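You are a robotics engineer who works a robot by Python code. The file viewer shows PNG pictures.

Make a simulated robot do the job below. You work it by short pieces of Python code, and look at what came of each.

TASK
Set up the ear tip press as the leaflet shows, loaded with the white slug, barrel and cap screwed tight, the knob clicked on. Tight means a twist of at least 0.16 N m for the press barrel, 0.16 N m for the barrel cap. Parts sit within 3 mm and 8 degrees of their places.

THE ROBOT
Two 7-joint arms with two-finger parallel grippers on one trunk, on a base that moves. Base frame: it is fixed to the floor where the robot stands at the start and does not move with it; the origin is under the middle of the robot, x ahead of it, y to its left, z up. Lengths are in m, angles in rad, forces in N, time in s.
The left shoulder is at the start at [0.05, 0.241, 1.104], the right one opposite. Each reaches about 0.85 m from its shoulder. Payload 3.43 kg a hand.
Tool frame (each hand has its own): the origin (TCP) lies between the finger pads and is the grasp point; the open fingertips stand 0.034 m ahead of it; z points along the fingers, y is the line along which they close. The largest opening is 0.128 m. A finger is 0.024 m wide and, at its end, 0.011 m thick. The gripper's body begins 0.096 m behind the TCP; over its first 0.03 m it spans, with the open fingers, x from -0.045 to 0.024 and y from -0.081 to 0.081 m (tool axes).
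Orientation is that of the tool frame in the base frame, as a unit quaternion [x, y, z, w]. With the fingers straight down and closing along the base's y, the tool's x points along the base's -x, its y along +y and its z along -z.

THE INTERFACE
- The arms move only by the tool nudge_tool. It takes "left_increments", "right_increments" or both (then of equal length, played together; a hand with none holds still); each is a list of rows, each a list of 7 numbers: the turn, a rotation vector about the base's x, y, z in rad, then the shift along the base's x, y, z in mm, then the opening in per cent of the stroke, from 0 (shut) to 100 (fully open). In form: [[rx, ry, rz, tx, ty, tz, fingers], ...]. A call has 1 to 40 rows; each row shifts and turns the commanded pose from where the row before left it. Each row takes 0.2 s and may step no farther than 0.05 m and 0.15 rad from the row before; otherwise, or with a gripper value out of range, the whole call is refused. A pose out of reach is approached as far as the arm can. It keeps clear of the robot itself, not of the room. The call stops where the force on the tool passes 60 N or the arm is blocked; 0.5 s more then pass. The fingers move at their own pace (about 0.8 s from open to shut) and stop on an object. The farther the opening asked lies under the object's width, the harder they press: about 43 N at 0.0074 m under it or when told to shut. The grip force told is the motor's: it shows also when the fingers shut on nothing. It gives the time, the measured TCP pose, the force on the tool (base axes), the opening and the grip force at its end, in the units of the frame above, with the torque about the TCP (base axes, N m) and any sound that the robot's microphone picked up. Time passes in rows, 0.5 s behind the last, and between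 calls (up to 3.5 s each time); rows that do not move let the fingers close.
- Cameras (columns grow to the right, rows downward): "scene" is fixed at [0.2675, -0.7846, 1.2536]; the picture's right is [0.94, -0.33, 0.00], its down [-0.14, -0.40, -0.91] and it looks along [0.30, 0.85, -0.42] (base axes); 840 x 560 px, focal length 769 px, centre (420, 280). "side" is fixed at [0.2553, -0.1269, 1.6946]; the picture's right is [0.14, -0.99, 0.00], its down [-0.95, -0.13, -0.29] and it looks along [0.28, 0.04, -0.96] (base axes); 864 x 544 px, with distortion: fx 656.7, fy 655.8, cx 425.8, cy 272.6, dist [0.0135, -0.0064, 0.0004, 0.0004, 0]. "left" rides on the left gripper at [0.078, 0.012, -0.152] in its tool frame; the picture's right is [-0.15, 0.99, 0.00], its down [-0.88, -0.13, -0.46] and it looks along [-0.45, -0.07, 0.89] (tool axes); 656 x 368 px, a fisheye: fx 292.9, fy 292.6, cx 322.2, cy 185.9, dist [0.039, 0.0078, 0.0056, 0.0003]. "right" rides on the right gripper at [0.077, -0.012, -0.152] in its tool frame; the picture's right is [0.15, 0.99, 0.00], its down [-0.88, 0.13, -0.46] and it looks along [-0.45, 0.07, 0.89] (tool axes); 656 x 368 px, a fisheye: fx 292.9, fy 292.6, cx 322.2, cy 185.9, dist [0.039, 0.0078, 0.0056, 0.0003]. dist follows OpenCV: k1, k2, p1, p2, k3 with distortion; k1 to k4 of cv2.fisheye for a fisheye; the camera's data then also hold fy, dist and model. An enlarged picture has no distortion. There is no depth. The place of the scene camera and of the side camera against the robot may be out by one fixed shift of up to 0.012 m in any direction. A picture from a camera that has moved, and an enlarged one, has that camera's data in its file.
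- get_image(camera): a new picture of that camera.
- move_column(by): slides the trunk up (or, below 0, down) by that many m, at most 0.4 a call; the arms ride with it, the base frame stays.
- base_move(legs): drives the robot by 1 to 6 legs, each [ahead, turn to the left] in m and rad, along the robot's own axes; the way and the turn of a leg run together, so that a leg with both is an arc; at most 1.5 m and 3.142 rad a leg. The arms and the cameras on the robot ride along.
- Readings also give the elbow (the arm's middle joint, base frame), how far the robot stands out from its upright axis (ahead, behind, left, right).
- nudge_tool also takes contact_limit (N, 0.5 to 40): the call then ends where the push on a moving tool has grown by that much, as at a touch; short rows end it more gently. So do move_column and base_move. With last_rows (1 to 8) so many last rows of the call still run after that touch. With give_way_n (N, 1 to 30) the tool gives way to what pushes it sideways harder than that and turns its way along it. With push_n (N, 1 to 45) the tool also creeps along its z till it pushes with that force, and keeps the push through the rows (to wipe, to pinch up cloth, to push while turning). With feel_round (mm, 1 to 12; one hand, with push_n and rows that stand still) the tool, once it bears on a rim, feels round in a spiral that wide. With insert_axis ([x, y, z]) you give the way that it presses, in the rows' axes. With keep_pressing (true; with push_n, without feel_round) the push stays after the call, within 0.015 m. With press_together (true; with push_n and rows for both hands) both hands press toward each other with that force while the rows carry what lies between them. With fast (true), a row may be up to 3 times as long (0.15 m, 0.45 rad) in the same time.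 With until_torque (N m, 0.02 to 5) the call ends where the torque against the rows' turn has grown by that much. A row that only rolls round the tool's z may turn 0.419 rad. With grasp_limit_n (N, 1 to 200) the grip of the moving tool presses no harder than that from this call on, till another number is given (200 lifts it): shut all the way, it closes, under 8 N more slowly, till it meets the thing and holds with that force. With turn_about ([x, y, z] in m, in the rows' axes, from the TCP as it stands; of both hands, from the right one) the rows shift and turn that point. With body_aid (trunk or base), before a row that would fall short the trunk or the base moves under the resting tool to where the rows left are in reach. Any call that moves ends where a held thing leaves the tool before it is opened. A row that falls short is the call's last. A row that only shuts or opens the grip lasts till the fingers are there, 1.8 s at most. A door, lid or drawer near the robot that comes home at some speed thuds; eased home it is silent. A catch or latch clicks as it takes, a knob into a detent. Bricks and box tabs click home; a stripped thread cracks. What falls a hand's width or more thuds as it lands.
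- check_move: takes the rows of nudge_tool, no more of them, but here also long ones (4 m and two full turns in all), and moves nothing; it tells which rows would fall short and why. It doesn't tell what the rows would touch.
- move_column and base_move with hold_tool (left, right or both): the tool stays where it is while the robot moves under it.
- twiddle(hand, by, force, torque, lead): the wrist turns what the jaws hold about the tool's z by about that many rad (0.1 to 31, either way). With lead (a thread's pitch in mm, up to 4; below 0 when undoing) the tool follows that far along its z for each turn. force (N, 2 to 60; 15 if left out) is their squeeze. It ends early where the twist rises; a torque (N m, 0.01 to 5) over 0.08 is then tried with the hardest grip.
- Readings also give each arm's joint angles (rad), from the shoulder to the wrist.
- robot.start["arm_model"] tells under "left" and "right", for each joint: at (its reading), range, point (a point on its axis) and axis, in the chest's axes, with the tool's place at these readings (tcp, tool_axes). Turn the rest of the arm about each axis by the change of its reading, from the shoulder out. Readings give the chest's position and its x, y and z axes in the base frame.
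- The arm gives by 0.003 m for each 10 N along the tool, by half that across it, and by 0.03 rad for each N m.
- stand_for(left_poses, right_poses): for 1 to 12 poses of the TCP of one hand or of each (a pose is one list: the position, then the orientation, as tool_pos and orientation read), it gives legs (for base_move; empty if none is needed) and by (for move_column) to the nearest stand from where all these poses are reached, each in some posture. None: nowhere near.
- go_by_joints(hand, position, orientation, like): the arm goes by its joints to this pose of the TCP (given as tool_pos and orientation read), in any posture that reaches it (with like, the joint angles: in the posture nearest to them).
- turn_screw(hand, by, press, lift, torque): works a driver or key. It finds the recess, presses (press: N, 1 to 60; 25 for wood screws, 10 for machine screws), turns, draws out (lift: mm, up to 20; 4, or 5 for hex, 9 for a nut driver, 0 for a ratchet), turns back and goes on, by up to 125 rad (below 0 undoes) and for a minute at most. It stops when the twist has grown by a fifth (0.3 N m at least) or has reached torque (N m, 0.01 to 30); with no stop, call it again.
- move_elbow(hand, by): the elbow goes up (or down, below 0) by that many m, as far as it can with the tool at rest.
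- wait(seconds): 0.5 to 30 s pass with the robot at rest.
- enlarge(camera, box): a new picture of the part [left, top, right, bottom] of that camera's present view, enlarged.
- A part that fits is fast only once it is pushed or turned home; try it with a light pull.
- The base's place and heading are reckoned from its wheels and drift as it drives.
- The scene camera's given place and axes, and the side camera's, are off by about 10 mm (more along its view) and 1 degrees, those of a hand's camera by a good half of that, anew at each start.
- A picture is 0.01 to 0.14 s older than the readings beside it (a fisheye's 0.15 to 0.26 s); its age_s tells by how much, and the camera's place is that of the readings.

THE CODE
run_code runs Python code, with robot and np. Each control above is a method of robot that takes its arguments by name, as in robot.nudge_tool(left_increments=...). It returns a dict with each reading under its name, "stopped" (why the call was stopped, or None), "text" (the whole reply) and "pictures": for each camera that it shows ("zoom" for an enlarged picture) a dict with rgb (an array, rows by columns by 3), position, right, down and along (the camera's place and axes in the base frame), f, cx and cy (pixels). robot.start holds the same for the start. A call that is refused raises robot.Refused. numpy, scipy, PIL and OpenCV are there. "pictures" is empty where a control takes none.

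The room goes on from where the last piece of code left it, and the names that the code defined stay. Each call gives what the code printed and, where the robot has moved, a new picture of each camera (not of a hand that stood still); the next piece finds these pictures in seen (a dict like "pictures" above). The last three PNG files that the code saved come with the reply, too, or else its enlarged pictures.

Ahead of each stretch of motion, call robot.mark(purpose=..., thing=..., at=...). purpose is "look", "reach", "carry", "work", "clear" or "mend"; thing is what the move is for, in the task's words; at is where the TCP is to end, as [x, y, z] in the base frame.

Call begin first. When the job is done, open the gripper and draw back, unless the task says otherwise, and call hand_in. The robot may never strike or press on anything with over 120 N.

Request:
begin()

```text
The code runs in /workdir/runs/start0.
time_s: 0.0
left_tool_pos: [0.4336, 0.0771, 1.0799]
left_orientation: [-0.001, 1.0, 0.0, 0.0]
left_force: [-0.2, -0.2, 0.1]
left_moment: [0.04, -0.02, -0.01]
left_gripper_width: 0.1281
left_grip_force: 0.1
left_joint angles: [1.993, 0.386, -1.456, 1.527, -1.178, 1.848, -1.922]
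left_elbow: [0.3164, 0.3387, 1.2278]
right_tool_pos: [0.305, -0.2142, 1.1271]
right_orientation: [0.0, 1.0, 0.0, 0.001]
right_force: [-1.1, 0.1, 0.1]
right_moment: [-0.02, 0.03, 0.0]
right_gripper_width: 0.1281
right_grip_force: 0.0
right_joint angles: [-0.124, 2.447, 0.749, 1.998, -0.583, 1.566, -2.307]
right_elbow: [0.0934, -0.4273, 1.3471]
trunk travel left (down, up): [-0.275, 0.126]
robot x, y, heading: [-0.0037, 0.0002, -0.002]
stands out: [0.479, 0.28, 0.402, 0.501]
chest position: [0.0002, -0.0005, 1.1043]
chest axes: [[1.0, 0.0, 0.0], [0.0, 1.0, 0.0], [0.0, 0.0, 1.0]]
at 0 s; pictures: scene, right, left, side
```

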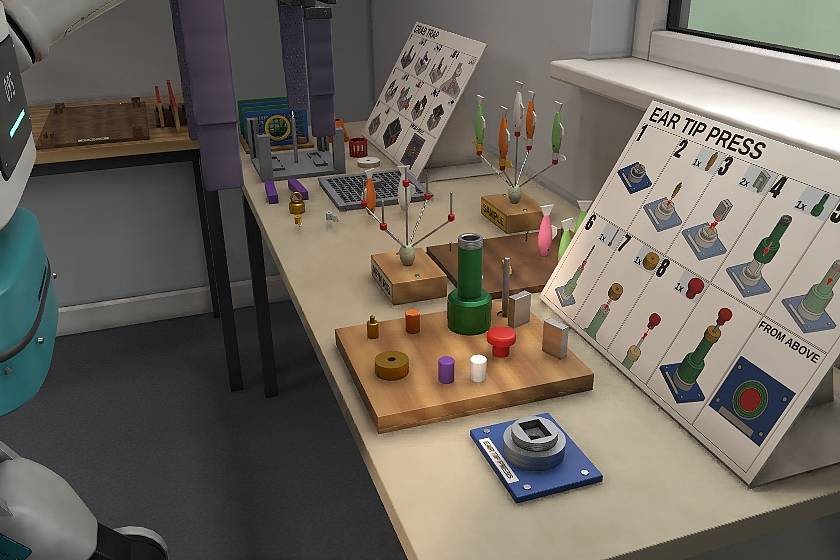

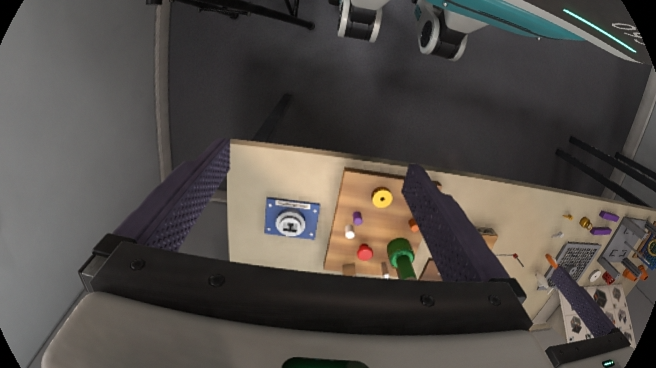

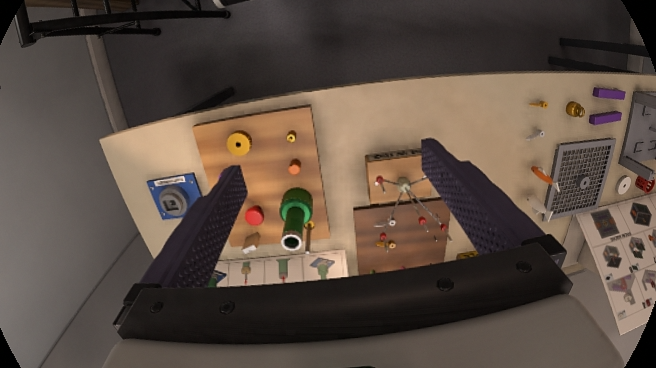

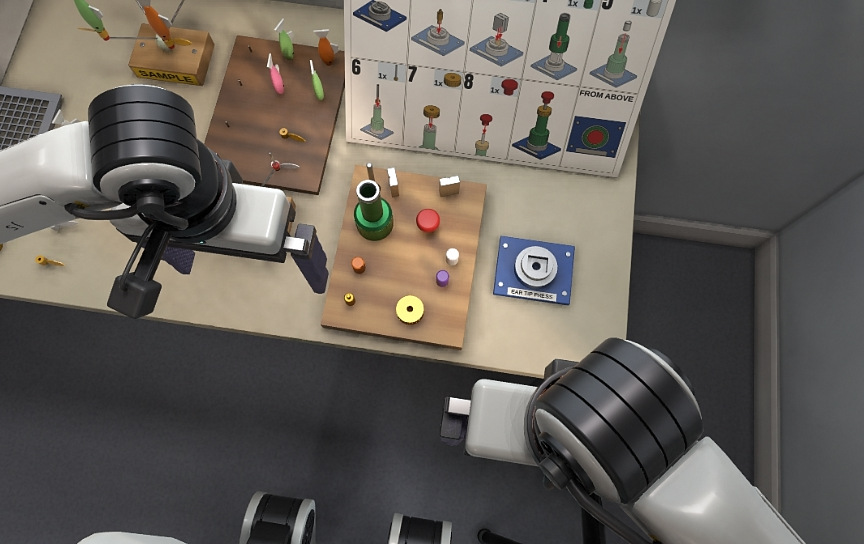

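```python
from PIL import Image
import os
print(os.getcwd())
def sv(im,name):
    Image.fromarray(np.asarray(im).astype(np.uint8)).save(name)
def zoom(cam,box,name=None):
    r=robot.enlarge(camera=cam,box=box)
    p=r['pictures']['zoom']
    if name: sv(p['rgb'],name)
    return p
p=zoom('scene',[540,90,840,320],'a.png')
p=zoom('scene',[540,240,840,490],'b.png')
p=zoom('side',[340,0,680,180],'c.png')
print({k:v for k,v in p.items() if k!='rgb'}, p['rgb'].shape)
print(robot.start.keys())
print(robot.start['arm_model'])
```

```text
/workdir/runs/start0
{'position': array([ 0.2553, -0.1269,  1.6946]), 'right': array([ 0.1407, -0.99  ,  0.    ]), 'down': array([-0.9488, -0.1349, -0.2855]), 'along': array([ 0.2827,  0.0402, -0.9584]), 'f': 1672.2, 'cx': 218.3, 'cy': 700.5, 'age_s': 0.084} (544, 864, 3)
dict_keys(['stopped', 'text', 'time_s', 'left_tool_pos', 'left_orientation', 'left_force', 'left_moment', 'left_gripper_width', 'left_grip_force', 'left_joint angles', 'left_elbow', 'right_tool_pos', 'right_orientation', 'right_force', 'right_moment', 'right_gripper_width', 'right_grip_force', 'right_joint angles', 'right_elbow', 'trunk travel left (down, up)', 'robot x, y, heading', 'stands out', 'chest position', 'chest axes', 'pictures', 'arm_model'])
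{'left': {'at': [1.99282, 0.38659, -1.45526, 1.52664, -1.1788, 1.84865, -1.92108], 'range': [[-1.15192, 2.96706], [-0.40143, 2.56563], [-2.56563, 2.56563], [0.03491, 2.51327], [-2.86234, 2.86234], [-2.00713, 2.00713], [-3.00197, 3.00197]], 'point': [[0.05, 0.1767, 0.0], [0.05, 0.2411, 0.0], [0.1286, 0.2762, 0.0353], [0.3178, 0.3396, 0.1228], [0.3663, 0.2613, 0.1565], [0.4339, 0.0772, 0.2126], [0.4339, 0.0772, 0.1576]], 'axis': [[0.0, -1.0, 0.0], [-0.4095, 0.0, 0.9123], [-0.845, -0.377, -0.3793], [0.4465, -0.1067, -0.8884], [-0.3314, 0.9025, -0.275], [0.9387, 0.3447, 0.0003], [-0.0006, 0.0005, 1.0]], 'slides': [False, False, False, False, False, False, False], 'tcp': [0.434, 0.0771, -0.0234], 'tool_axes': [[-1.0, -0.0018, -0.0005], [-0.0018, 1.0, -0.0005], [0.0006, -0.0005, -1.0]]}, 'right': {'at': [-0.12409, 2.44625, 0.74962, 1.99805, -0.58259, 1.56539, -2.30663], 'range': [[-1.15192, 2.96706], [-0.40143, 2.56563], [-2.56563, 2.56563], [0.03491, 2.51327], [-2.86234, 2.86234], [-2.00713, 2.00713], [-3.00197, 3.00197]], 'point': [[0.05, -0.1768, 0.0], [0.05, -0.2412, 0.0], [0.0588, -0.3007, 0.0709], [0.0951, -0.4293, 0.2431], [0.1677, -0.3654, 0.2594], [0.3045, -0.2141, 0.2586], [0.3046, -0.2141, 0.2036]], 'axis': [[0.0, -1.0, 0.0], [-0.9923, 0.0, 0.1238], [0.0951, -0.6406, 0.7619], [-0.618, 0.5621, 0.5497], [0.6709, 0.7416, -0.004], [-0.7416, 0.6709, -0.0006], [0.0014, 0.0006, -1.0]], 'slides': [False, False, False, False, False, False, False], 'tcp': [0.3049, -0.214, 0.0226], 'tool_axes': [[-1.0, -0.0004, -0.0014], [-0.0004, 1.0, 0.0006], [0.0014, 0.0006, -1.0]]}}
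at 0 s; pictures: a.png, b.png, c.png
```

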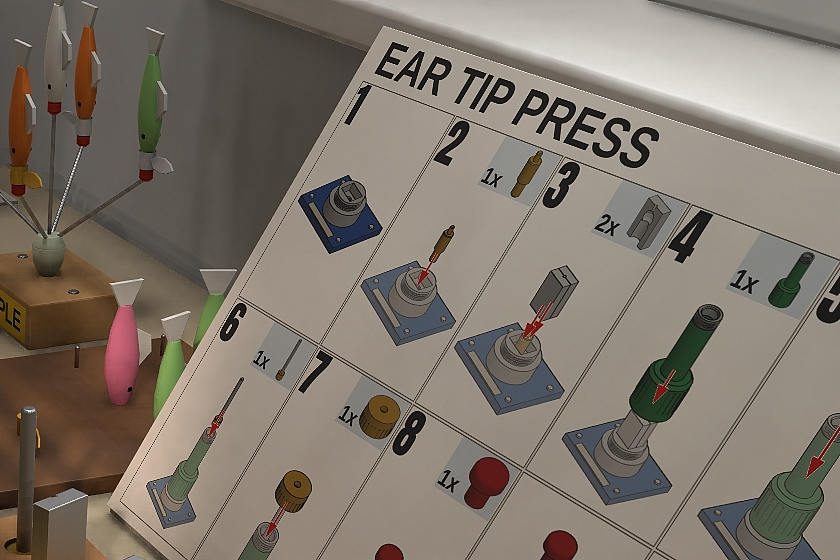

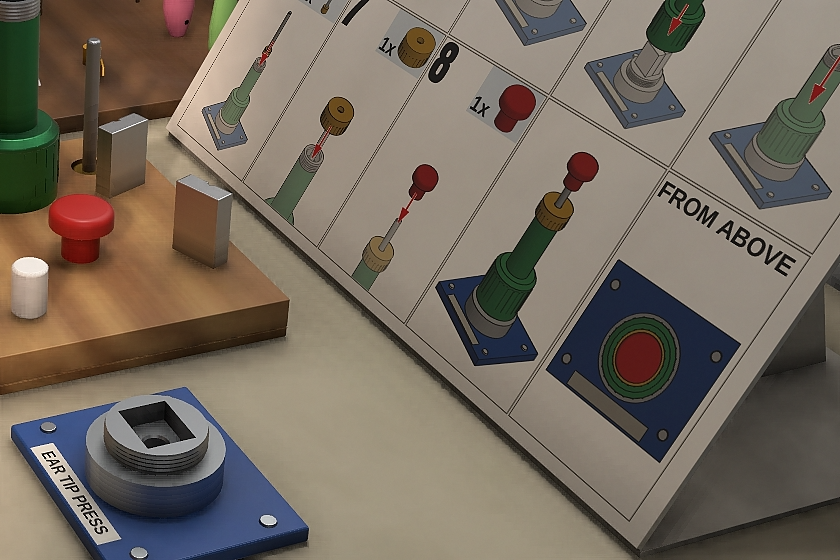

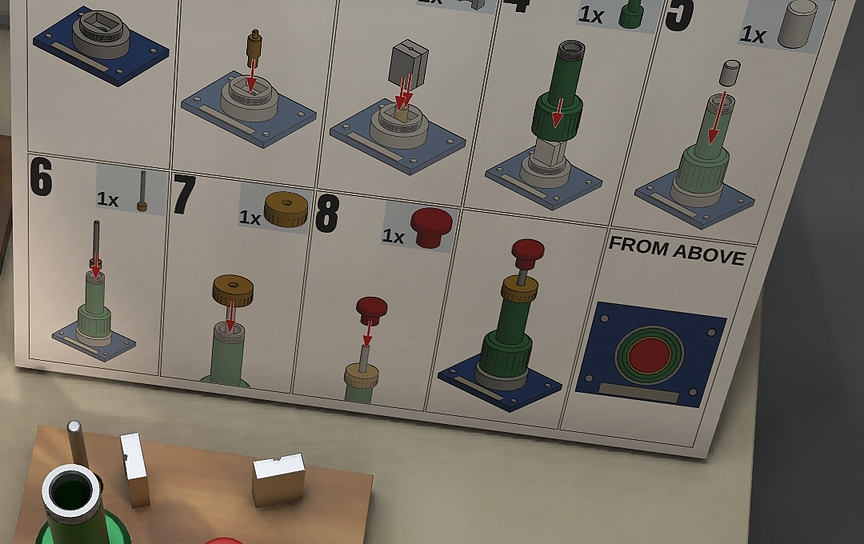

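```python
p=zoom('scene',[660,135,800,230],'a.png')
p=zoom('scene',[640,170,780,280],'b.png')
p=zoom('side',[400,0,545,90],'c.png')
```

```text
at 0 s; pictures: a.png, b.png, c.png
```

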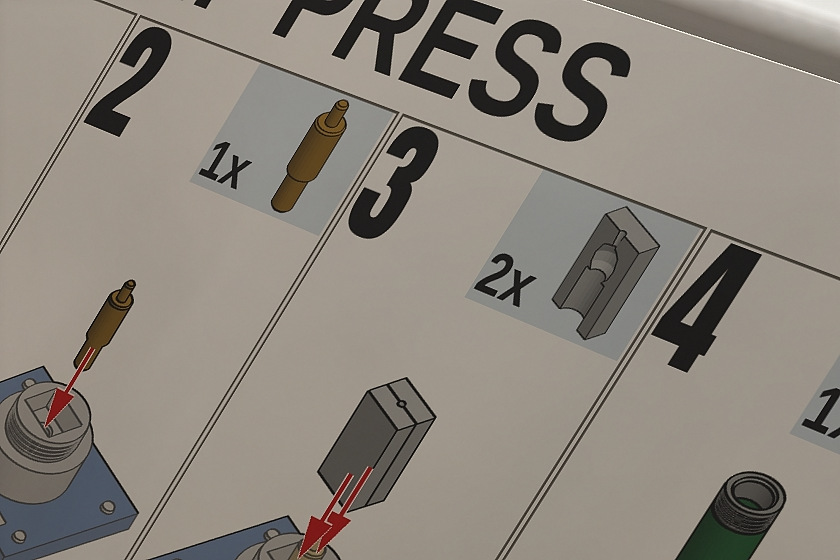

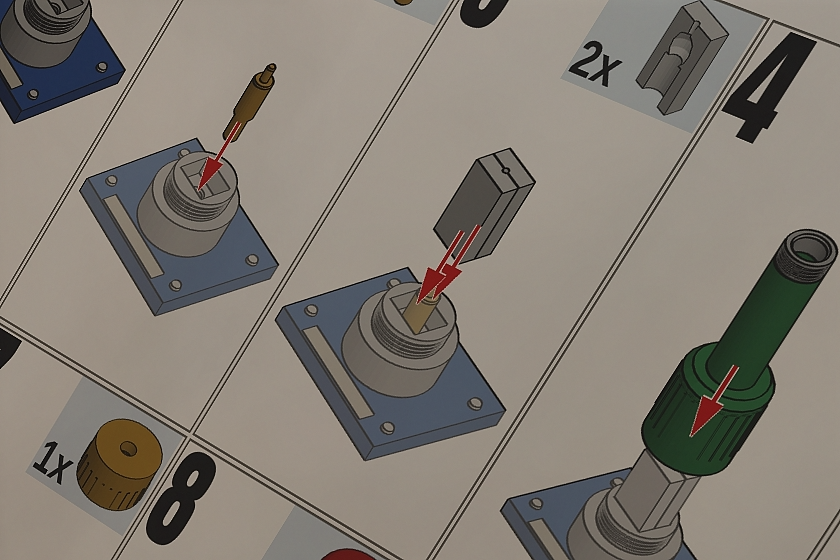

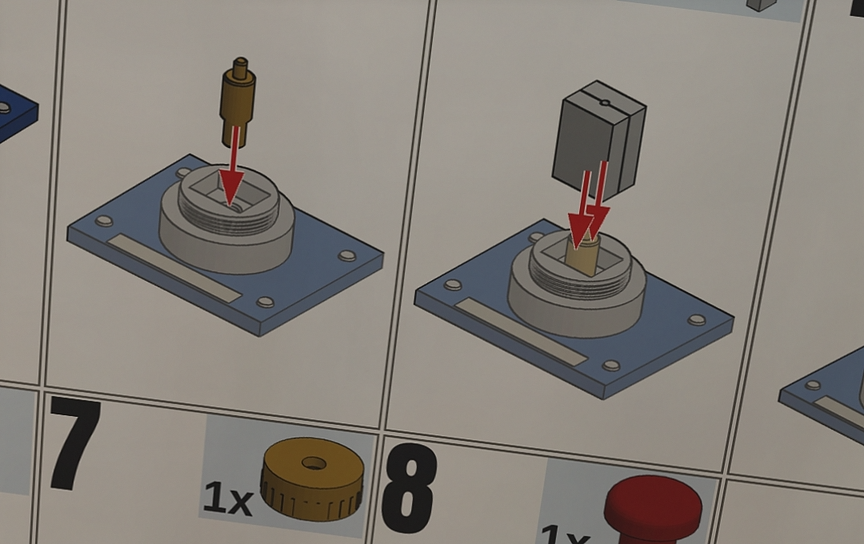

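```python
p=zoom('scene',[440,220,580,370],'a.png')
p=zoom('scene',[355,300,500,400],'b.png')
p=zoom('scene',[465,405,605,500],'c.png')
```

```text
at 0 s; pictures: a.png, b.png, c.png
```

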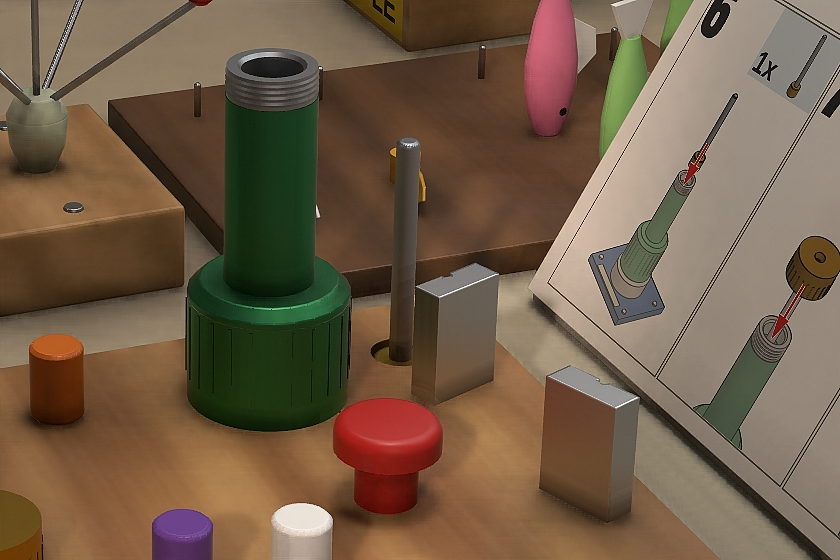

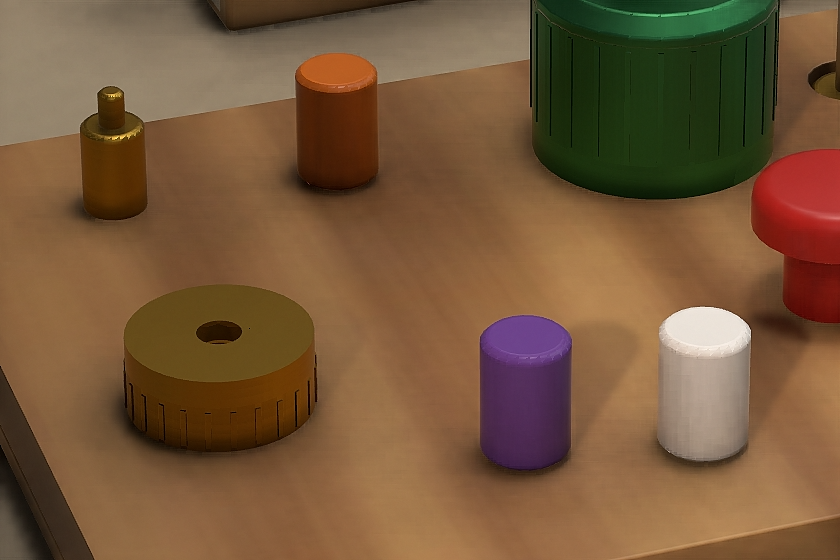

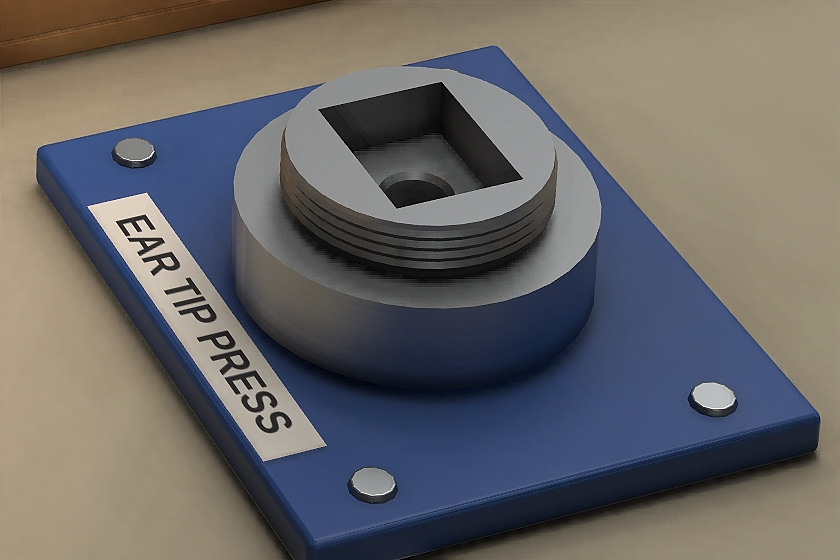

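```python
p=zoom('side',[340,155,484,246],'a.png')
p=zoom('side',[330,240,474,331],'b.png')
p=zoom('side',[465,225,609,316],'c.png')
```

```text
at 0 s; pictures: a.png, b.png, c.png
```

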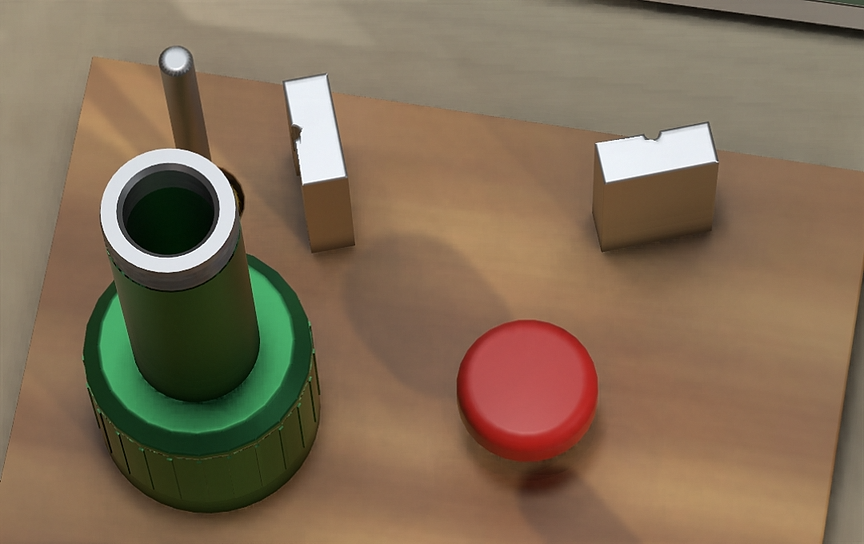

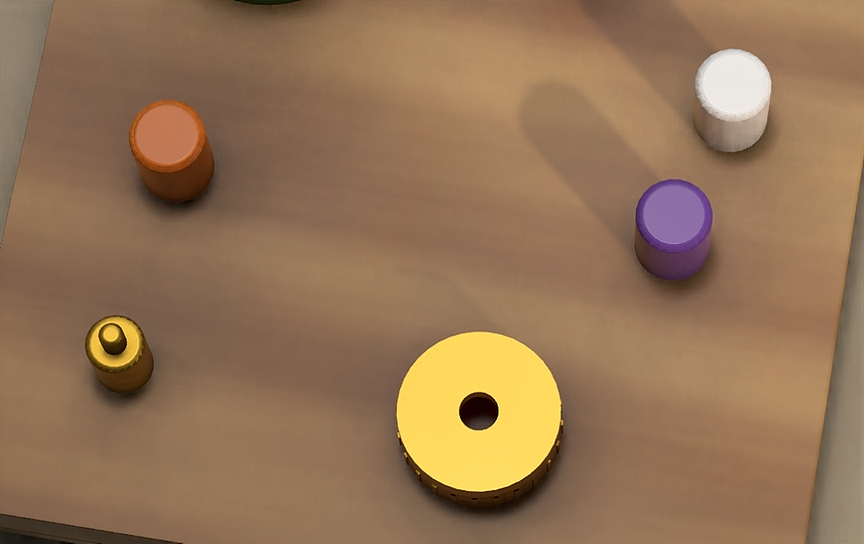

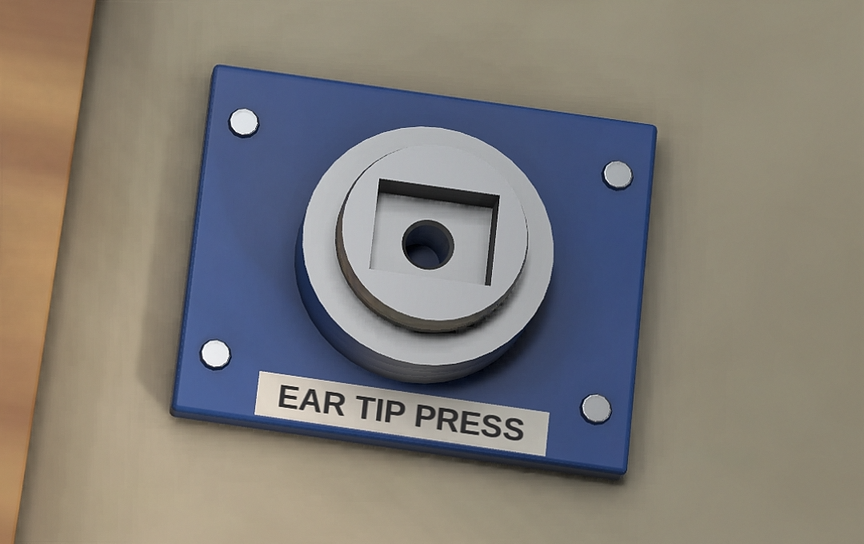

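```python
import cv2
from scipy.spatial.transform import Rotation as Rot
from scipy.optimize import least_squares
np.set_printoptions(precision=4,suppress=True,linewidth=150)
Z={}
Z['sA']=zoom('scene',[440,220,580,370]); Z['sB']=zoom('scene',[355,300,500,400]); Z['sC']=zoom('scene',[465,405,605,500])
Z['dA']=zoom('side',[340,155,484,246]); Z['dB']=zoom('side',[330,240,474,331]); Z['dC']=zoom('side',[465,225,609,316])
for k,p in Z.items(): print(k,{a:b for a,b in p.items() if a!='rgb'})
for k,p in robot.start['pictures'].items(): print(k,{a:b for a,b in p.items() if a!='rgb'})
def ray(p,u,v):
    d=np.array(p['right'])*(u-p['cx'])/p['f']+np.array(p['down'])*(v-p['cy'])/p['f']+np.array(p['along'])
    return np.array(p['position']),d/np.linalg.norm(d)
def tri(rs):
    A=np.zeros((3,3));b=np.zeros(3)
    for o,d in rs:
        M=np.eye(3)-np.outer(d,d);A+=M;b+=M@o
    X=np.linalg.solve(A,b)
    return X,[np.linalg.norm(np.cross(X-o,d)) for o,d in rs]
obs={
'barreltop':[('sA',272,65),('dA',169,210)],
'rodtop':[('sA',408,142),('dA',176,60)],
'knobtop':[('sA',388,420),('dA',527,383)],
'pintop':[('sB',110,90),('dB',111,333)],
'orange':[('sB',336,70),('dB',168,133)],
'purple':[('sB',526,335),('dB',674,212)],
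'white':[('sB',704,326),('dB',733,82)],
'cap':[('sB',219,332),('dB',479,411)],
'pk_nl':[('sC',318,109),('dC',370,268)],
'pk_fl':[('sC',442,82),('dC',379,179)],
'pk_fr':[('sC',523,178),('dC',500,195)],
'pk_nr':[('sC',396,208),('dC',491,286)],
'sc_nl':[('sC',134,149),('dC',215,353)],
'sc_nr':[('sC',373,481),('dC',596,408)],
'sc_fr':[('sC',713,395),('dC',618,174)],
'm1a':[('sA',415,287),('dA',302,182)],
'm1b':[('sA',436,297),('dA',347,177)],
'm1c':[('sA',499,274),('dA',327,74)],
'm1d':[('sA',478,264),('dA',284,81)],
'm2a':[('sA',545,376),('dA',604,182)],
'm2b':[('sA',614,407),('dA',718,161)],
'm2c':[('sA',639,397),('dA',709,122)],
'm2d':[('sA',570,366),('dA',595,143)],
}
for k,o in obs.items():
    X,e=tri([ray(Z[a],u,v) for a,u,v in o]); print(k,X,np.round(e,4))
```

```text
sA {'position': array([ 0.2675, -0.7846,  1.2536]), 'right': array([ 0.9425, -0.3342,  0.    ]), 'down': array([-0.1411, -0.3979, -0.9065]), 'along': array([ 0.3029,  0.8544, -0.4221]), 'f': 2872.0, 'cx': 84.0, 'cy': 224.0, 'age_s': 0.097}
sB {'position': array([ 0.2675, -0.7846,  1.2536]), 'right': array([ 0.9425, -0.3342,  0.    ]), 'down': array([-0.1411, -0.3979, -0.9065]), 'along': array([ 0.3029,  0.8544, -0.4221]), 'f': 4308.0, 'cx': 378.0, 'cy': -112.0, 'age_s': 0.097}
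sC {'position': array([ 0.2675, -0.7846,  1.2536]), 'right': array([ 0.9425, -0.3342,  0.    ]), 'down': array([-0.1411, -0.3979, -0.9065]), 'along': array([ 0.3029,  0.8544, -0.4221]), 'f': 4534.8, 'cx': -257.9, 'cy': -736.8, 'age_s': 0.097}
dA {'position': array([ 0.2553, -0.1269,  1.6946]), 'right': array([ 0.1407, -0.99  ,  0.    ]), 'down': array([-0.9488, -0.1349, -0.2855]), 'along': array([ 0.2827,  0.0402, -0.9584]), 'f': 3920.7, 'cx': 514.3, 'cy': 702.9, 'age_s': 0.084}
dB {'position': array([ 0.2553, -0.1269,  1.6946]), 'right': array([ 0.1407, -0.99  ,  0.    ]), 'down': array([-0.9488, -0.1349, -0.2855]), 'along': array([ 0.2827,  0.0402, -0.9584]), 'f': 3920.7, 'cx': 573.9, 'cy': 194.6, 'age_s': 0.084}
dC {'position': array([ 0.2553, -0.1269,  1.6946]), 'right': array([ 0.1407, -0.99  ,  0.    ]), 'down': array([-0.9488, -0.1349, -0.2855]), 'along': array([ 0.2827,  0.0402, -0.9584]), 'f': 3920.7, 'cx': -231.2, 'cy': 284.5, 'age_s': 0.084}
scene {'position': array([ 0.2675, -0.7846,  1.2536]), 'right': array([ 0.9425, -0.3342,  0.    ]), 'down': array([-0.1411, -0.3979, -0.9065]), 'along': array([ 0.3029,  0.8544, -0.4221]), 'f': 769.3, 'cx': 420.0, 'cy': 280.0, 'age_s': 0.097}
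right {'position': array([ 0.2278, -0.2267,  1.2773]), 'right': array([-0.1461,  0.9893, -0.0005]), 'down': array([0.8791, 0.1301, 0.4585]), 'along': array([ 0.4536,  0.0665, -0.8887]), 'f': 292.9, 'cx': 322.2, 'cy': 185.9, 'fy': 292.6, 'dist': array([0.039 , 0.0078, 0.0056, 0.0003]), 'model': 'fisheye', 'age_s': 0.216}
left {'position': array([0.3559, 0.0889, 1.2326]), 'right': array([ 0.1439,  0.9896, -0.0004]), 'down': array([ 0.8808, -0.1278,  0.4559]), 'along': array([ 0.4511, -0.0659, -0.89  ]), 'f': 292.9, 'cx': 322.2, 'cy': 185.9, 'fy': 292.6, 'dist': array([0.039 , 0.0078, 0.0056, 0.0003]), 'model': 'fisheye', 'age_s': 0.209}
side {'position': array([ 0.2553, -0.1269,  1.6946]), 'right': array([ 0.1407, -0.99  ,  0.    ]), 'down': array([-0.9488, -0.1349, -0.2855]), 'along': array([ 0.2827,  0.0402, -0.9584]), 'f': 656.7, 'cx': 425.8, 'cy': 272.6, 'fy': 655.8, 'dist': array([ 0.0135, -0.0064,  0.0004,  0.0004,  0.    ]), 'model': 'radial', 'age_s': 0.084}
barreltop [ 0.5963 -0.0065  0.9125] [0.0102 0.0102]
rodtop [0.6503 0.004  0.8737] [0.0106 0.0106]
knobtop [ 0.603  -0.0848  0.8237] [0.0115 0.0115]
pintop [0.4763 0.009  0.8217] [0.0112 0.0112]
orange [0.5262 0.0042 0.82  ] [0.0111 0.0111]
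purple [ 0.5234 -0.1161  0.8215] [0.0112 0.0112]
white [ 0.5566 -0.1258  0.8222] [0.0112 0.0112]
cap [ 0.473  -0.0772  0.8106] [0.0116 0.0116]
pk_nl [ 0.552  -0.2327  0.8098] [0.0115 0.0115]
pk_fl [ 0.5745 -0.2329  0.8098] [0.0116 0.0116]
pk_fr [ 0.5741 -0.2617  0.8106] [0.0115 0.0115]
pk_nr [ 0.5515 -0.2614  0.8102] [0.0116 0.0116]
sc_nl [ 0.534  -0.2004  0.7841] [0.0118 0.0118]
sc_nr [ 0.5329 -0.2928  0.7856] [0.0119 0.0119]
sc_fr [ 0.5921 -0.2936  0.7865] [0.0117 0.0117]
m1a [ 0.641  -0.0249  0.8352] [0.0106 0.0106]
m1b [ 0.6434 -0.0354  0.8361] [0.0106 0.0106]
m1c [ 0.6701 -0.0267  0.8358] [0.0111 0.0111]
m1d [ 0.6672 -0.0167  0.8353] [0.0113 0.0113]
m2a [ 0.6506 -0.0966  0.8365] [0.0107 0.0107]
m2b [ 0.6595 -0.123   0.8375] [0.0108 0.0108]
m2c [ 0.6696 -0.1197  0.8373] [0.011 0.011]
m2d [ 0.6607 -0.0932  0.8363] [0.0109 0.0109]
at 0 s; pictures: 017_zoom.png, 018_zoom.png, 019_zoom.png
```

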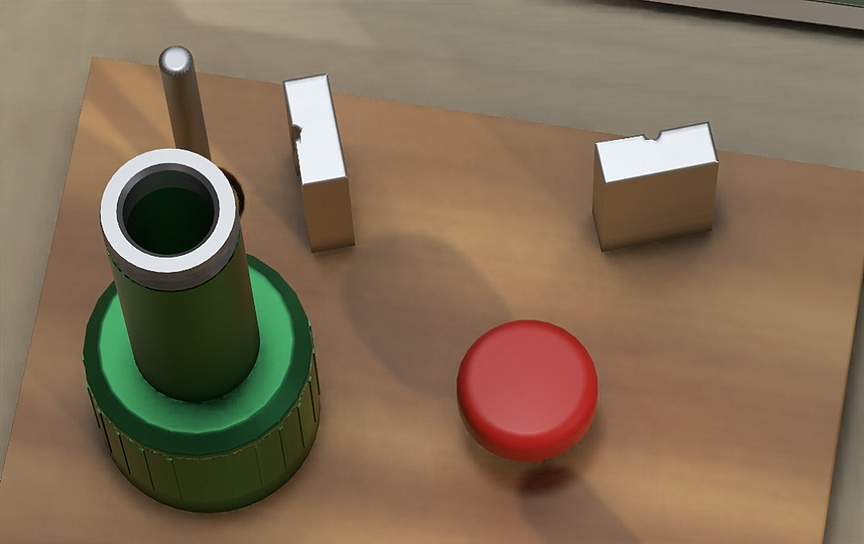

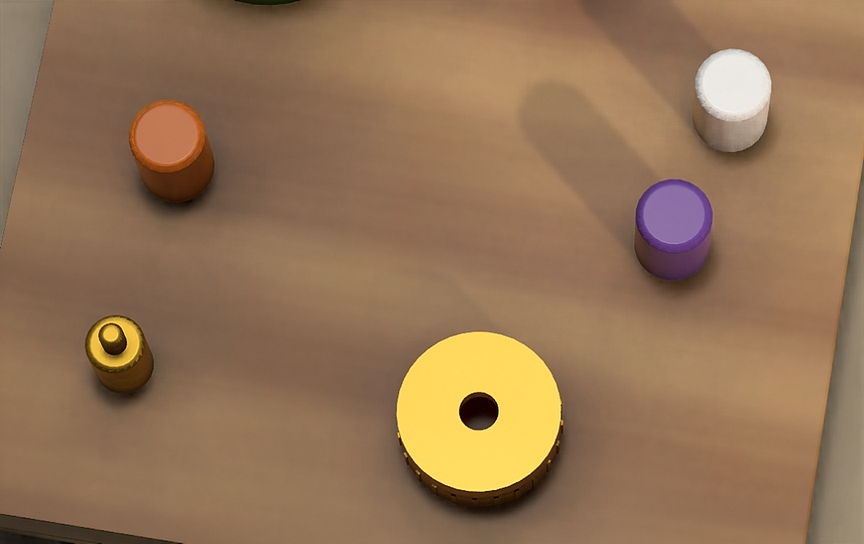

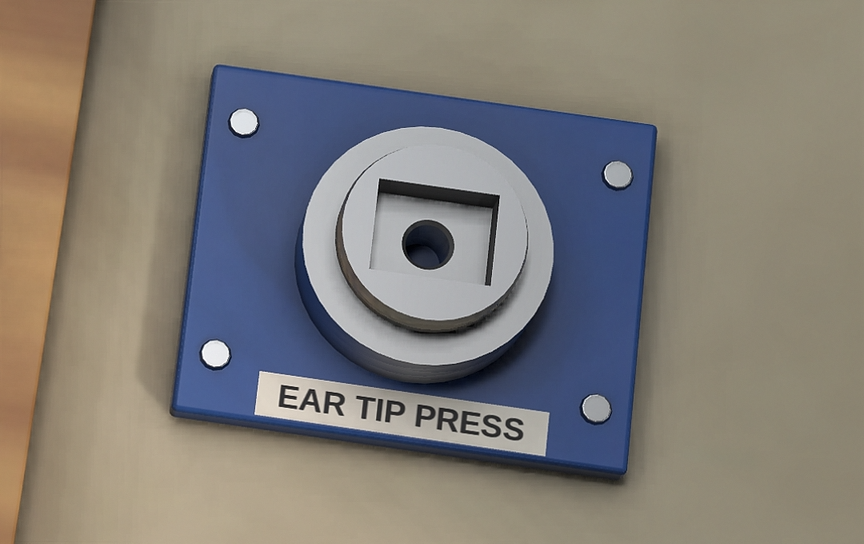

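```python
Z['rA']=zoom('right',[255,180,365,260],'a.png'); Z['rB']=zoom('right',[335,175,445,285],'b.png'); Z['lA']=zoom('left',[205,120,335,260],'c.png')
for k in ['rA','rB','lA']: print(k,{a:b for a,b in Z[k].items() if a!='rgb'},Z[k]['rgb'].shape)
```

```text
rA {'position': array([ 0.2278, -0.2267,  1.2773]), 'right': array([-0.1461,  0.9893, -0.0005]), 'down': array([0.8791, 0.1301, 0.4585]), 'along': array([ 0.4536,  0.0665, -0.8887]), 'f': 1693.6, 'cx': 402.4, 'cy': 123.2, 'age_s': 0.216} (656, 656, 3)
rB {'position': array([ 0.2278, -0.2267,  1.2773]), 'right': array([-0.1461,  0.9893, -0.0005]), 'down': array([0.8791, 0.1301, 0.4585]), 'along': array([ 0.4536,  0.0665, -0.8887]), 'f': 1582.3, 'cx': -69.4, 'cy': 65.9, 'age_s': 0.216} (656, 656, 3)
lA {'position': array([0.3559, 0.0889, 1.2326]), 'right': array([ 0.1439,  0.9896, -0.0004]), 'down': array([ 0.8808, -0.1278,  0.4559]), 'along': array([ 0.4511, -0.0659, -0.89  ]), 'f': 1283.5, 'cx': 574.1, 'cy': 307.8, 'age_s': 0.209} (656, 656, 3)
at 0 s; pictures: a.png, b.png, c.png
```

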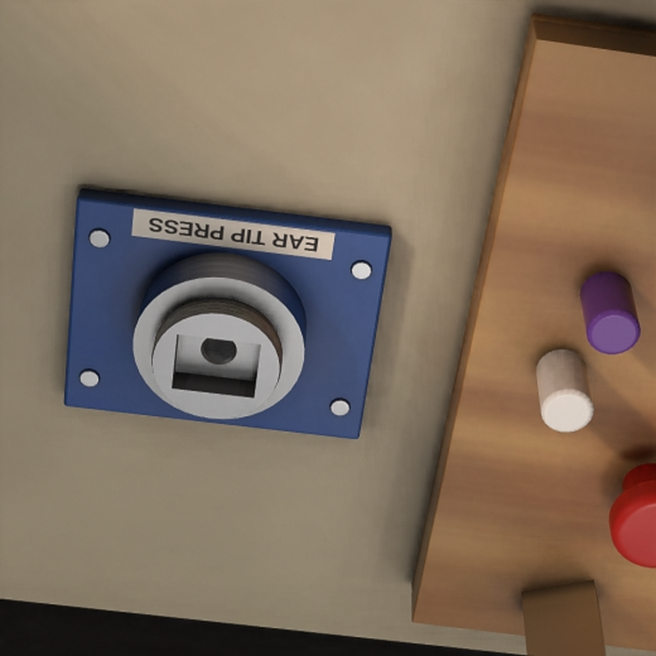

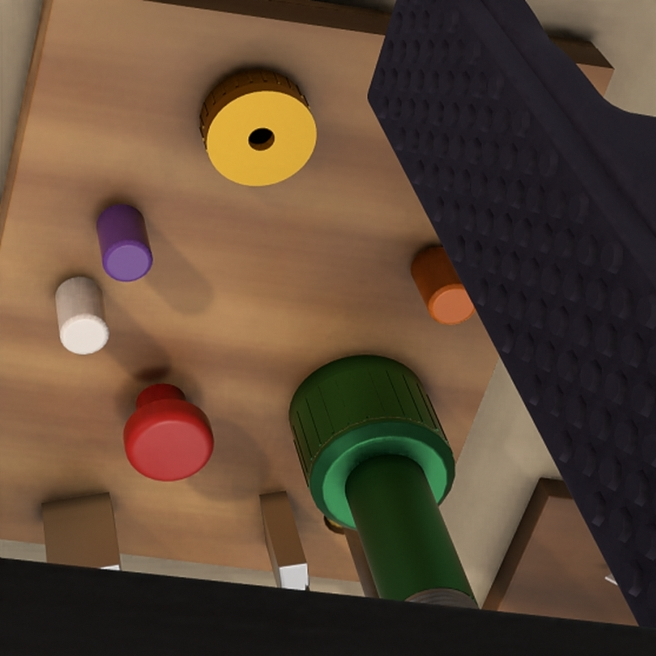

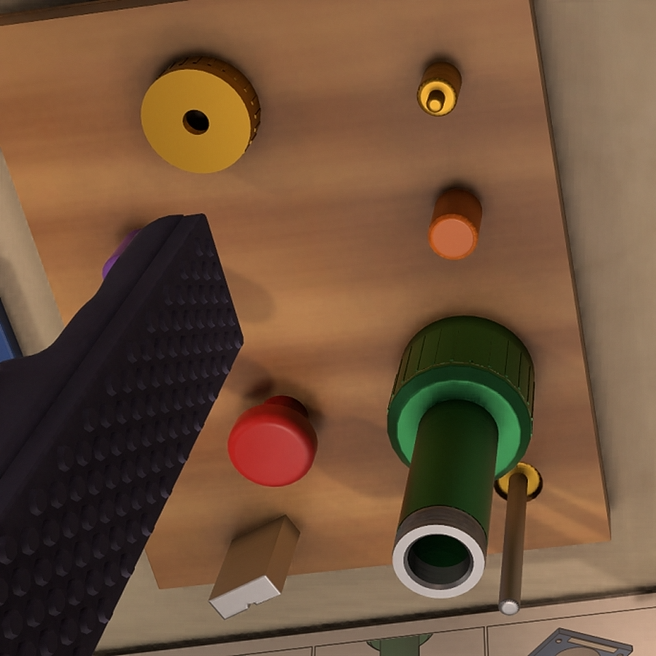

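```python
Z['rF1']=zoom('right',[170,120,260,210],'a.png'); Z['rF2']=zoom('right',[385,145,475,235],'b.png'); Z['lB']=zoom('left',[130,150,220,240],'c.png')
```

```text
at 0 s; pictures: a.png, b.png, c.png
```

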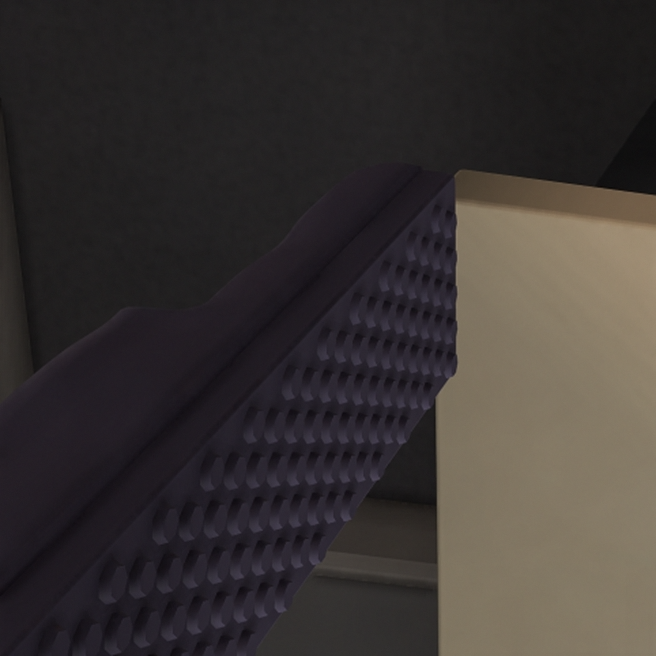

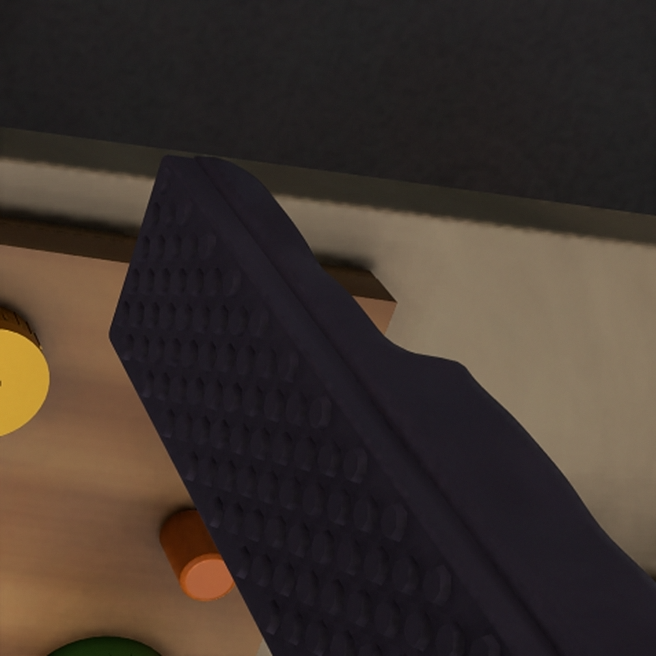

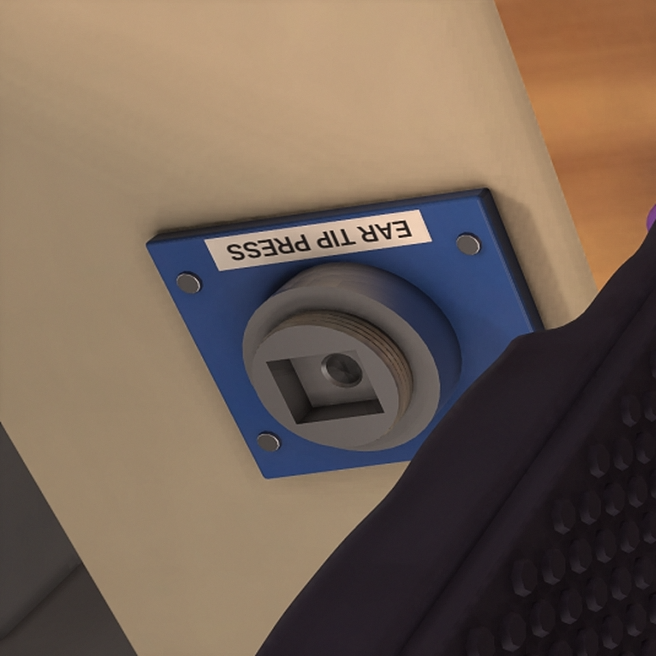

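```python
Z['sF']=zoom('scene',[190,60,370,200],'a.png'); Z['dF1']=zoom('side',[220,210,364,301],'b.png'); Z['lF2']=zoom('left',[400,120,490,210],'c.png')
```

```text
at 0 s; pictures: a.png, b.png, c.png
```

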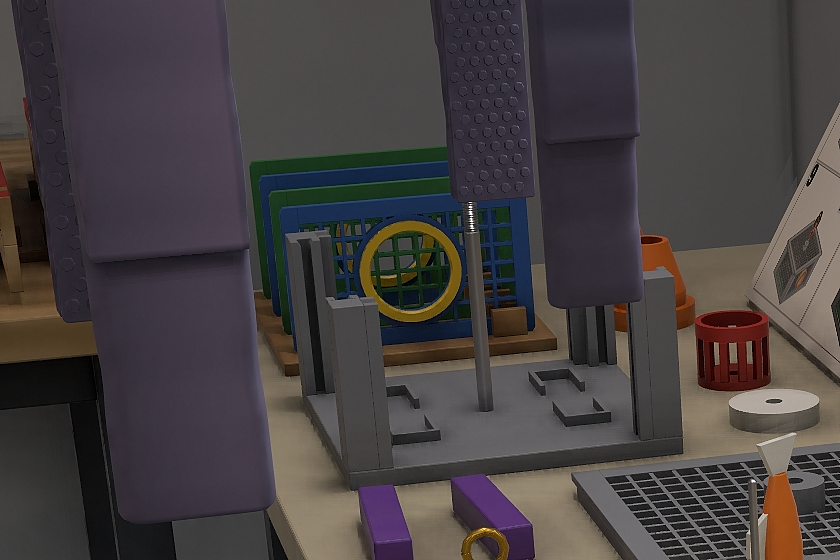

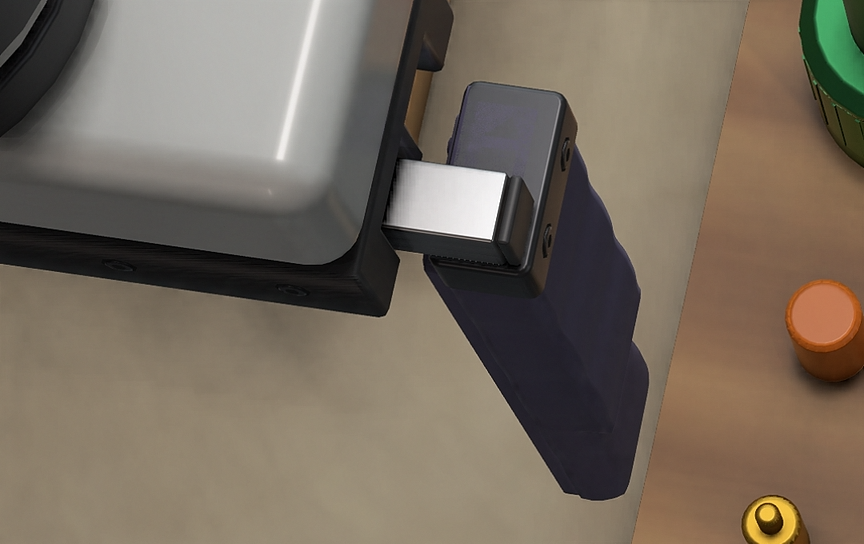

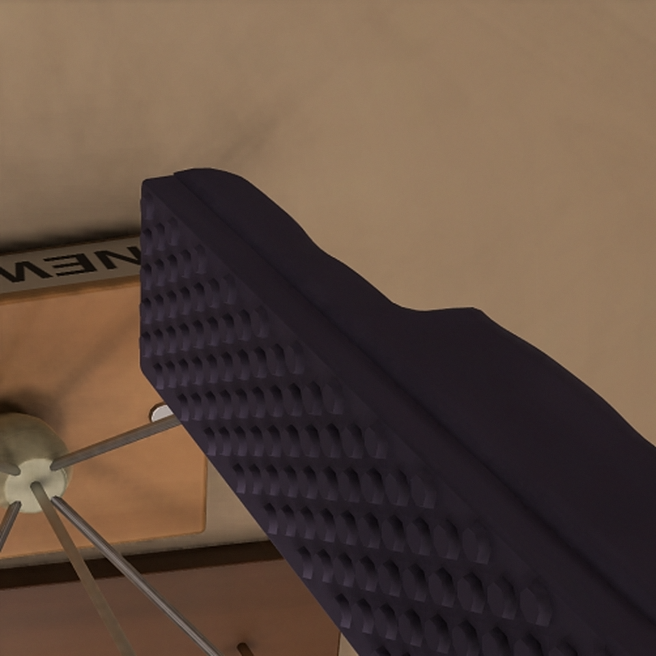

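```python
CAM={'s':'scene','d':'side','r':'right','l':'left'}
S0=robot.start
def toolpose(r,h): return np.array(r[h+'_tool_pos']),Rot.from_quat(r[h+'_orientation']).as_matrix()
def add(k,*o): obs.setdefault(k,[]).extend(o)
add('barreltop',('lA',439,560)); add('rodtop',('lA',510,607)); add('knobtop',('lA',271,451),('rB',168,446))
add('pintop',('lA',435,104)); add('orange',('lA',453,237),('rB',452,303)); add('purple',('rB',127,261),('rA',613,331))
add('white',('rB',84,334),('rA',568,410)); add('cap',('lA',196,121),('rB',261,139))
add('pk_nl',('rA',261,344),('lB',355,350)); add('pk_fl',('rA',255,398),('lB',385,413)); add('pk_fr',('rA',172,388),('lB',296,424)); add('pk_nr',('rA',177,335),('lB',266,361))
add('sc_nl',('rA',361,271),('lB',468,244)); add('sc_nr',('rA',99,239),('lB',187,283)); add('sc_fr',('rA',89,379),('lB',267,442)); add('sc_fl',('rA',340,408),('dC',244,122))
add('m2a',('lA',265,575));add('m2b',('lA',209,600));add('m2c',('lA',224,618));add('m2d',('lA',281,593))
# known points: (picture,u,v, hand, pose reading, tool coords fn)
known=[]
def kn(pic,u,v,hand,r,loc,s=2.0): known.append((pic,u,v,toolpose(r,hand),np.array(loc),s))
for pic,u,v,h,loc in [('rF1',457,174,'right',(.012,-.064,.034)),('rF1',457,372,'right',(-.012,-.064,.034)),('rF2',163,155,'right',(.012,.064,.034)),('rF2',109,335,'right',(-.012,.064,.034)),
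  ('lF2',142,180,'left',(.012,.064,.034)),('lF2',140,365,'left',(-.012,.064,.034)),('lA',205,214,'left',(.012,-.064,.034)),('lA',243,342,'left',(-.012,-.064,.034)),
  ('sF',455,203,'left',(.012,.064,.034)),('sF',534,196,'left',(-.012,.064,.034)),('sF',60,322,'right',(.012,.064,.034)),
  ('sF',596,304,'left',(0,-.074,.034)),('sF',198,517,'right',(0,-.074,.034)),('dF1',563,493,'left',(.012,-.064,.034))]:
    kn(pic,u,v,h,S0,loc,4.0)
def corr(p,e):
    R=np.array([p['right'],p['down'],p['along']]).T
    U,_,Vt=np.linalg.svd(R);R=U@Vt
    return np.array(p['position'])+R@e[:3],R@Rot.from_rotvec(e[3:]).as_matrix()
def proj_e(p,e,X):
    o,R=corr(p,e); c=(np.asarray(X)-o)@R
    return np.stack([p['cx']+p['f']*c[...,0]/c[...,2],p['cy']+p['f']*c[...,1]/c[...,2]],-1)
E={c:np.zeros(6) for c in 'sdrl'}
PT={}
extra=[]
def bundle(verbose=True):
    names=[k for k in obs if len(obs[k])>=2]
    x0=np.concatenate([E[c] for c in 'sdrl']+[PT[k] if k in PT else tri([ray(Z[a],u,v) for a,u,v in obs[k]])[0] for k in names])
    def res(x,lab=None):
        e={c:x[6*i:6*i+6] for i,c in enumerate('sdrl')}
        P={k:x[24+3*i:27+3*i] for i,k in enumerate(names)}
        out=[]
        for c in 'sdrl':
            st,sr=(0.010,0.017) if c in 'sd' else (0.004,0.008)
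            out+=list(e[c][:3]/st)+list(e[c][3:]/sr)
        for k in names:
            for a,u,v in obs[k]:
                d=proj_e(Z[a],e[a[0]],P[k])-[u,v]; out+=list(d/1.5)
                if lab is not None: lab.append((k,a,d))
        for a,u,v,(t,R),loc,s in known:
            d=proj_e(Z[a],e[a[0]],t+R@loc)-[u,v]; out+=list(d/s)
            if lab is not None: lab.append((tuple(loc),a,d))
        for grp in (['orange','purple','white'],['pk_nl','pk_fl','pk_fr','pk_nr'],['sc_nl','sc_nr','sc_fr','sc_fl'],['m1a','m1b','m1c','m1d','m2a','m2b','m2c','m2d']):
            z=np.array([P[k][2] for k in grp]); out+=list((z-z.mean())/0.0002)
        for f in extra: out+=list(f(P))
        return np.array(out)
    s=least_squares(res,x0,loss='soft_l1',x_scale=0.001)
    for i,c in enumerate('sdrl'): E[c]=s.x[6*i:6*i+6]
    for i,k in enumerate(names): PT[k]=s.x[24+3*i:27+3*i]
    cov=np.linalg.inv(s.jac.T@s.jac); sd=np.sqrt(np.diag(cov))
    if verbose:
        lab=[];res(s.x,lab)
        print('cost',s.cost)
        for c in 'sdrl': print(c,E[c])
        for i,k in enumerate(names): print(k,PT[k],'sd mm',np.round(sd[24+3*i:27+3*i]*1000,1))
        for k,a,d in lab:
            if np.abs(d).max()>2.5: print('res',k,a,d.round(1))
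bundle()
```

```text
cost 20.690959968288446
s [ 0.0006  0.0032  0.0082  0.0009 -0.0111  0.0108]
d [ 0.0012 -0.0056  0.0131  0.0103 -0.006  -0.0079]
r [ 0.0019 -0.0009 -0.0071  0.0007  0.0061  0.0068]
l [-0.0066 -0.0021 -0.0016 -0.0014 -0.0029  0.0036]
barreltop [0.5998 0.002  0.9087] sd mm [1.2 0.7 1.3]
rodtop [0.654  0.0135 0.8693] sd mm [1.5 0.8 1.6]
knobtop [ 0.6077 -0.0748  0.8182] sd mm [1.5 0.9 1.8]
pintop [0.4797 0.0158 0.8196] sd mm [1.  0.7 1.4]
orange [0.5295 0.012  0.8172] sd mm [1.2 0.8 1.5]
purple [ 0.5279 -0.1072  0.8173] sd mm [1.2 0.9 1.5]
white [ 0.5614 -0.1162  0.8173] sd mm [1.4 0.9 1.5]
cap [ 0.4772 -0.0693  0.8076] sd mm [1.1 0.8 1.4]
pk_nl [ 0.5582 -0.2221  0.8034] sd mm [1.5 1.1 1.6]
pk_fl [ 0.5809 -0.222   0.8033] sd mm [1.6 1.2 1.7]
pk_fr [ 0.5808 -0.2506  0.8033] sd mm [1.6 1.2 1.7]
pk_nr [ 0.5582 -0.2506  0.8033] sd mm [1.5 1.2 1.7]
sc_nl [ 0.5396 -0.1903  0.7785] sd mm [1.5 1.1 1.7]
sc_nr [ 0.5396 -0.2821  0.7785] sd mm [1.6 1.4 1.8]
sc_fr [ 0.5994 -0.2821  0.7785] sd mm [1.8 1.4 1.8]
m1a [ 0.6451 -0.0151  0.8309] sd mm [1.6 0.9 1.7]
m1b [ 0.6479 -0.0253  0.8309] sd mm [1.6 0.9 1.7]
m1c [ 0.6742 -0.0164  0.8309] sd mm [1.7 1.  1.7]
m1d [ 0.6709 -0.0066  0.8308] sd mm [1.7 1.  1.7]
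m2a [ 0.6557 -0.0861  0.8309] sd mm [1.6 0.9 1.7]
m2b [ 0.6651 -0.112   0.8309] sd mm [1.7 1.  1.7]
m2c [ 0.6751 -0.1086  0.8309] sd mm [1.7 1.  1.7]
m2d [ 0.6656 -0.0826  0.8309] sd mm [1.7 0.9 1.7]
sc_fl [ 0.5993 -0.1904  0.7785] sd mm [1.8 1.2 1.8]
res (np.float64(-0.012), np.float64(-0.064), np.float64(0.034)) rF1 [1.  2.6]
res (np.float64(0.012), np.float64(0.064), np.float64(0.034)) rF2 [ 0.8 -4.5]
res (np.float64(-0.012), np.float64(0.064), np.float64(0.034)) rF2 [-2.6  3.1]
res (np.float64(0.012), np.float64(0.064), np.float64(0.034)) lF2 [-0.6 -3.9]
res (np.float64(-0.012), np.float64(0.064), np.float64(0.034)) lF2 [-0.4  8. ]
res (np.float64(0.012), np.float64(-0.064), np.float64(0.034)) lA [-0.4 -3.7]
at 0 s; pictures: none, as the robot has not moved
```

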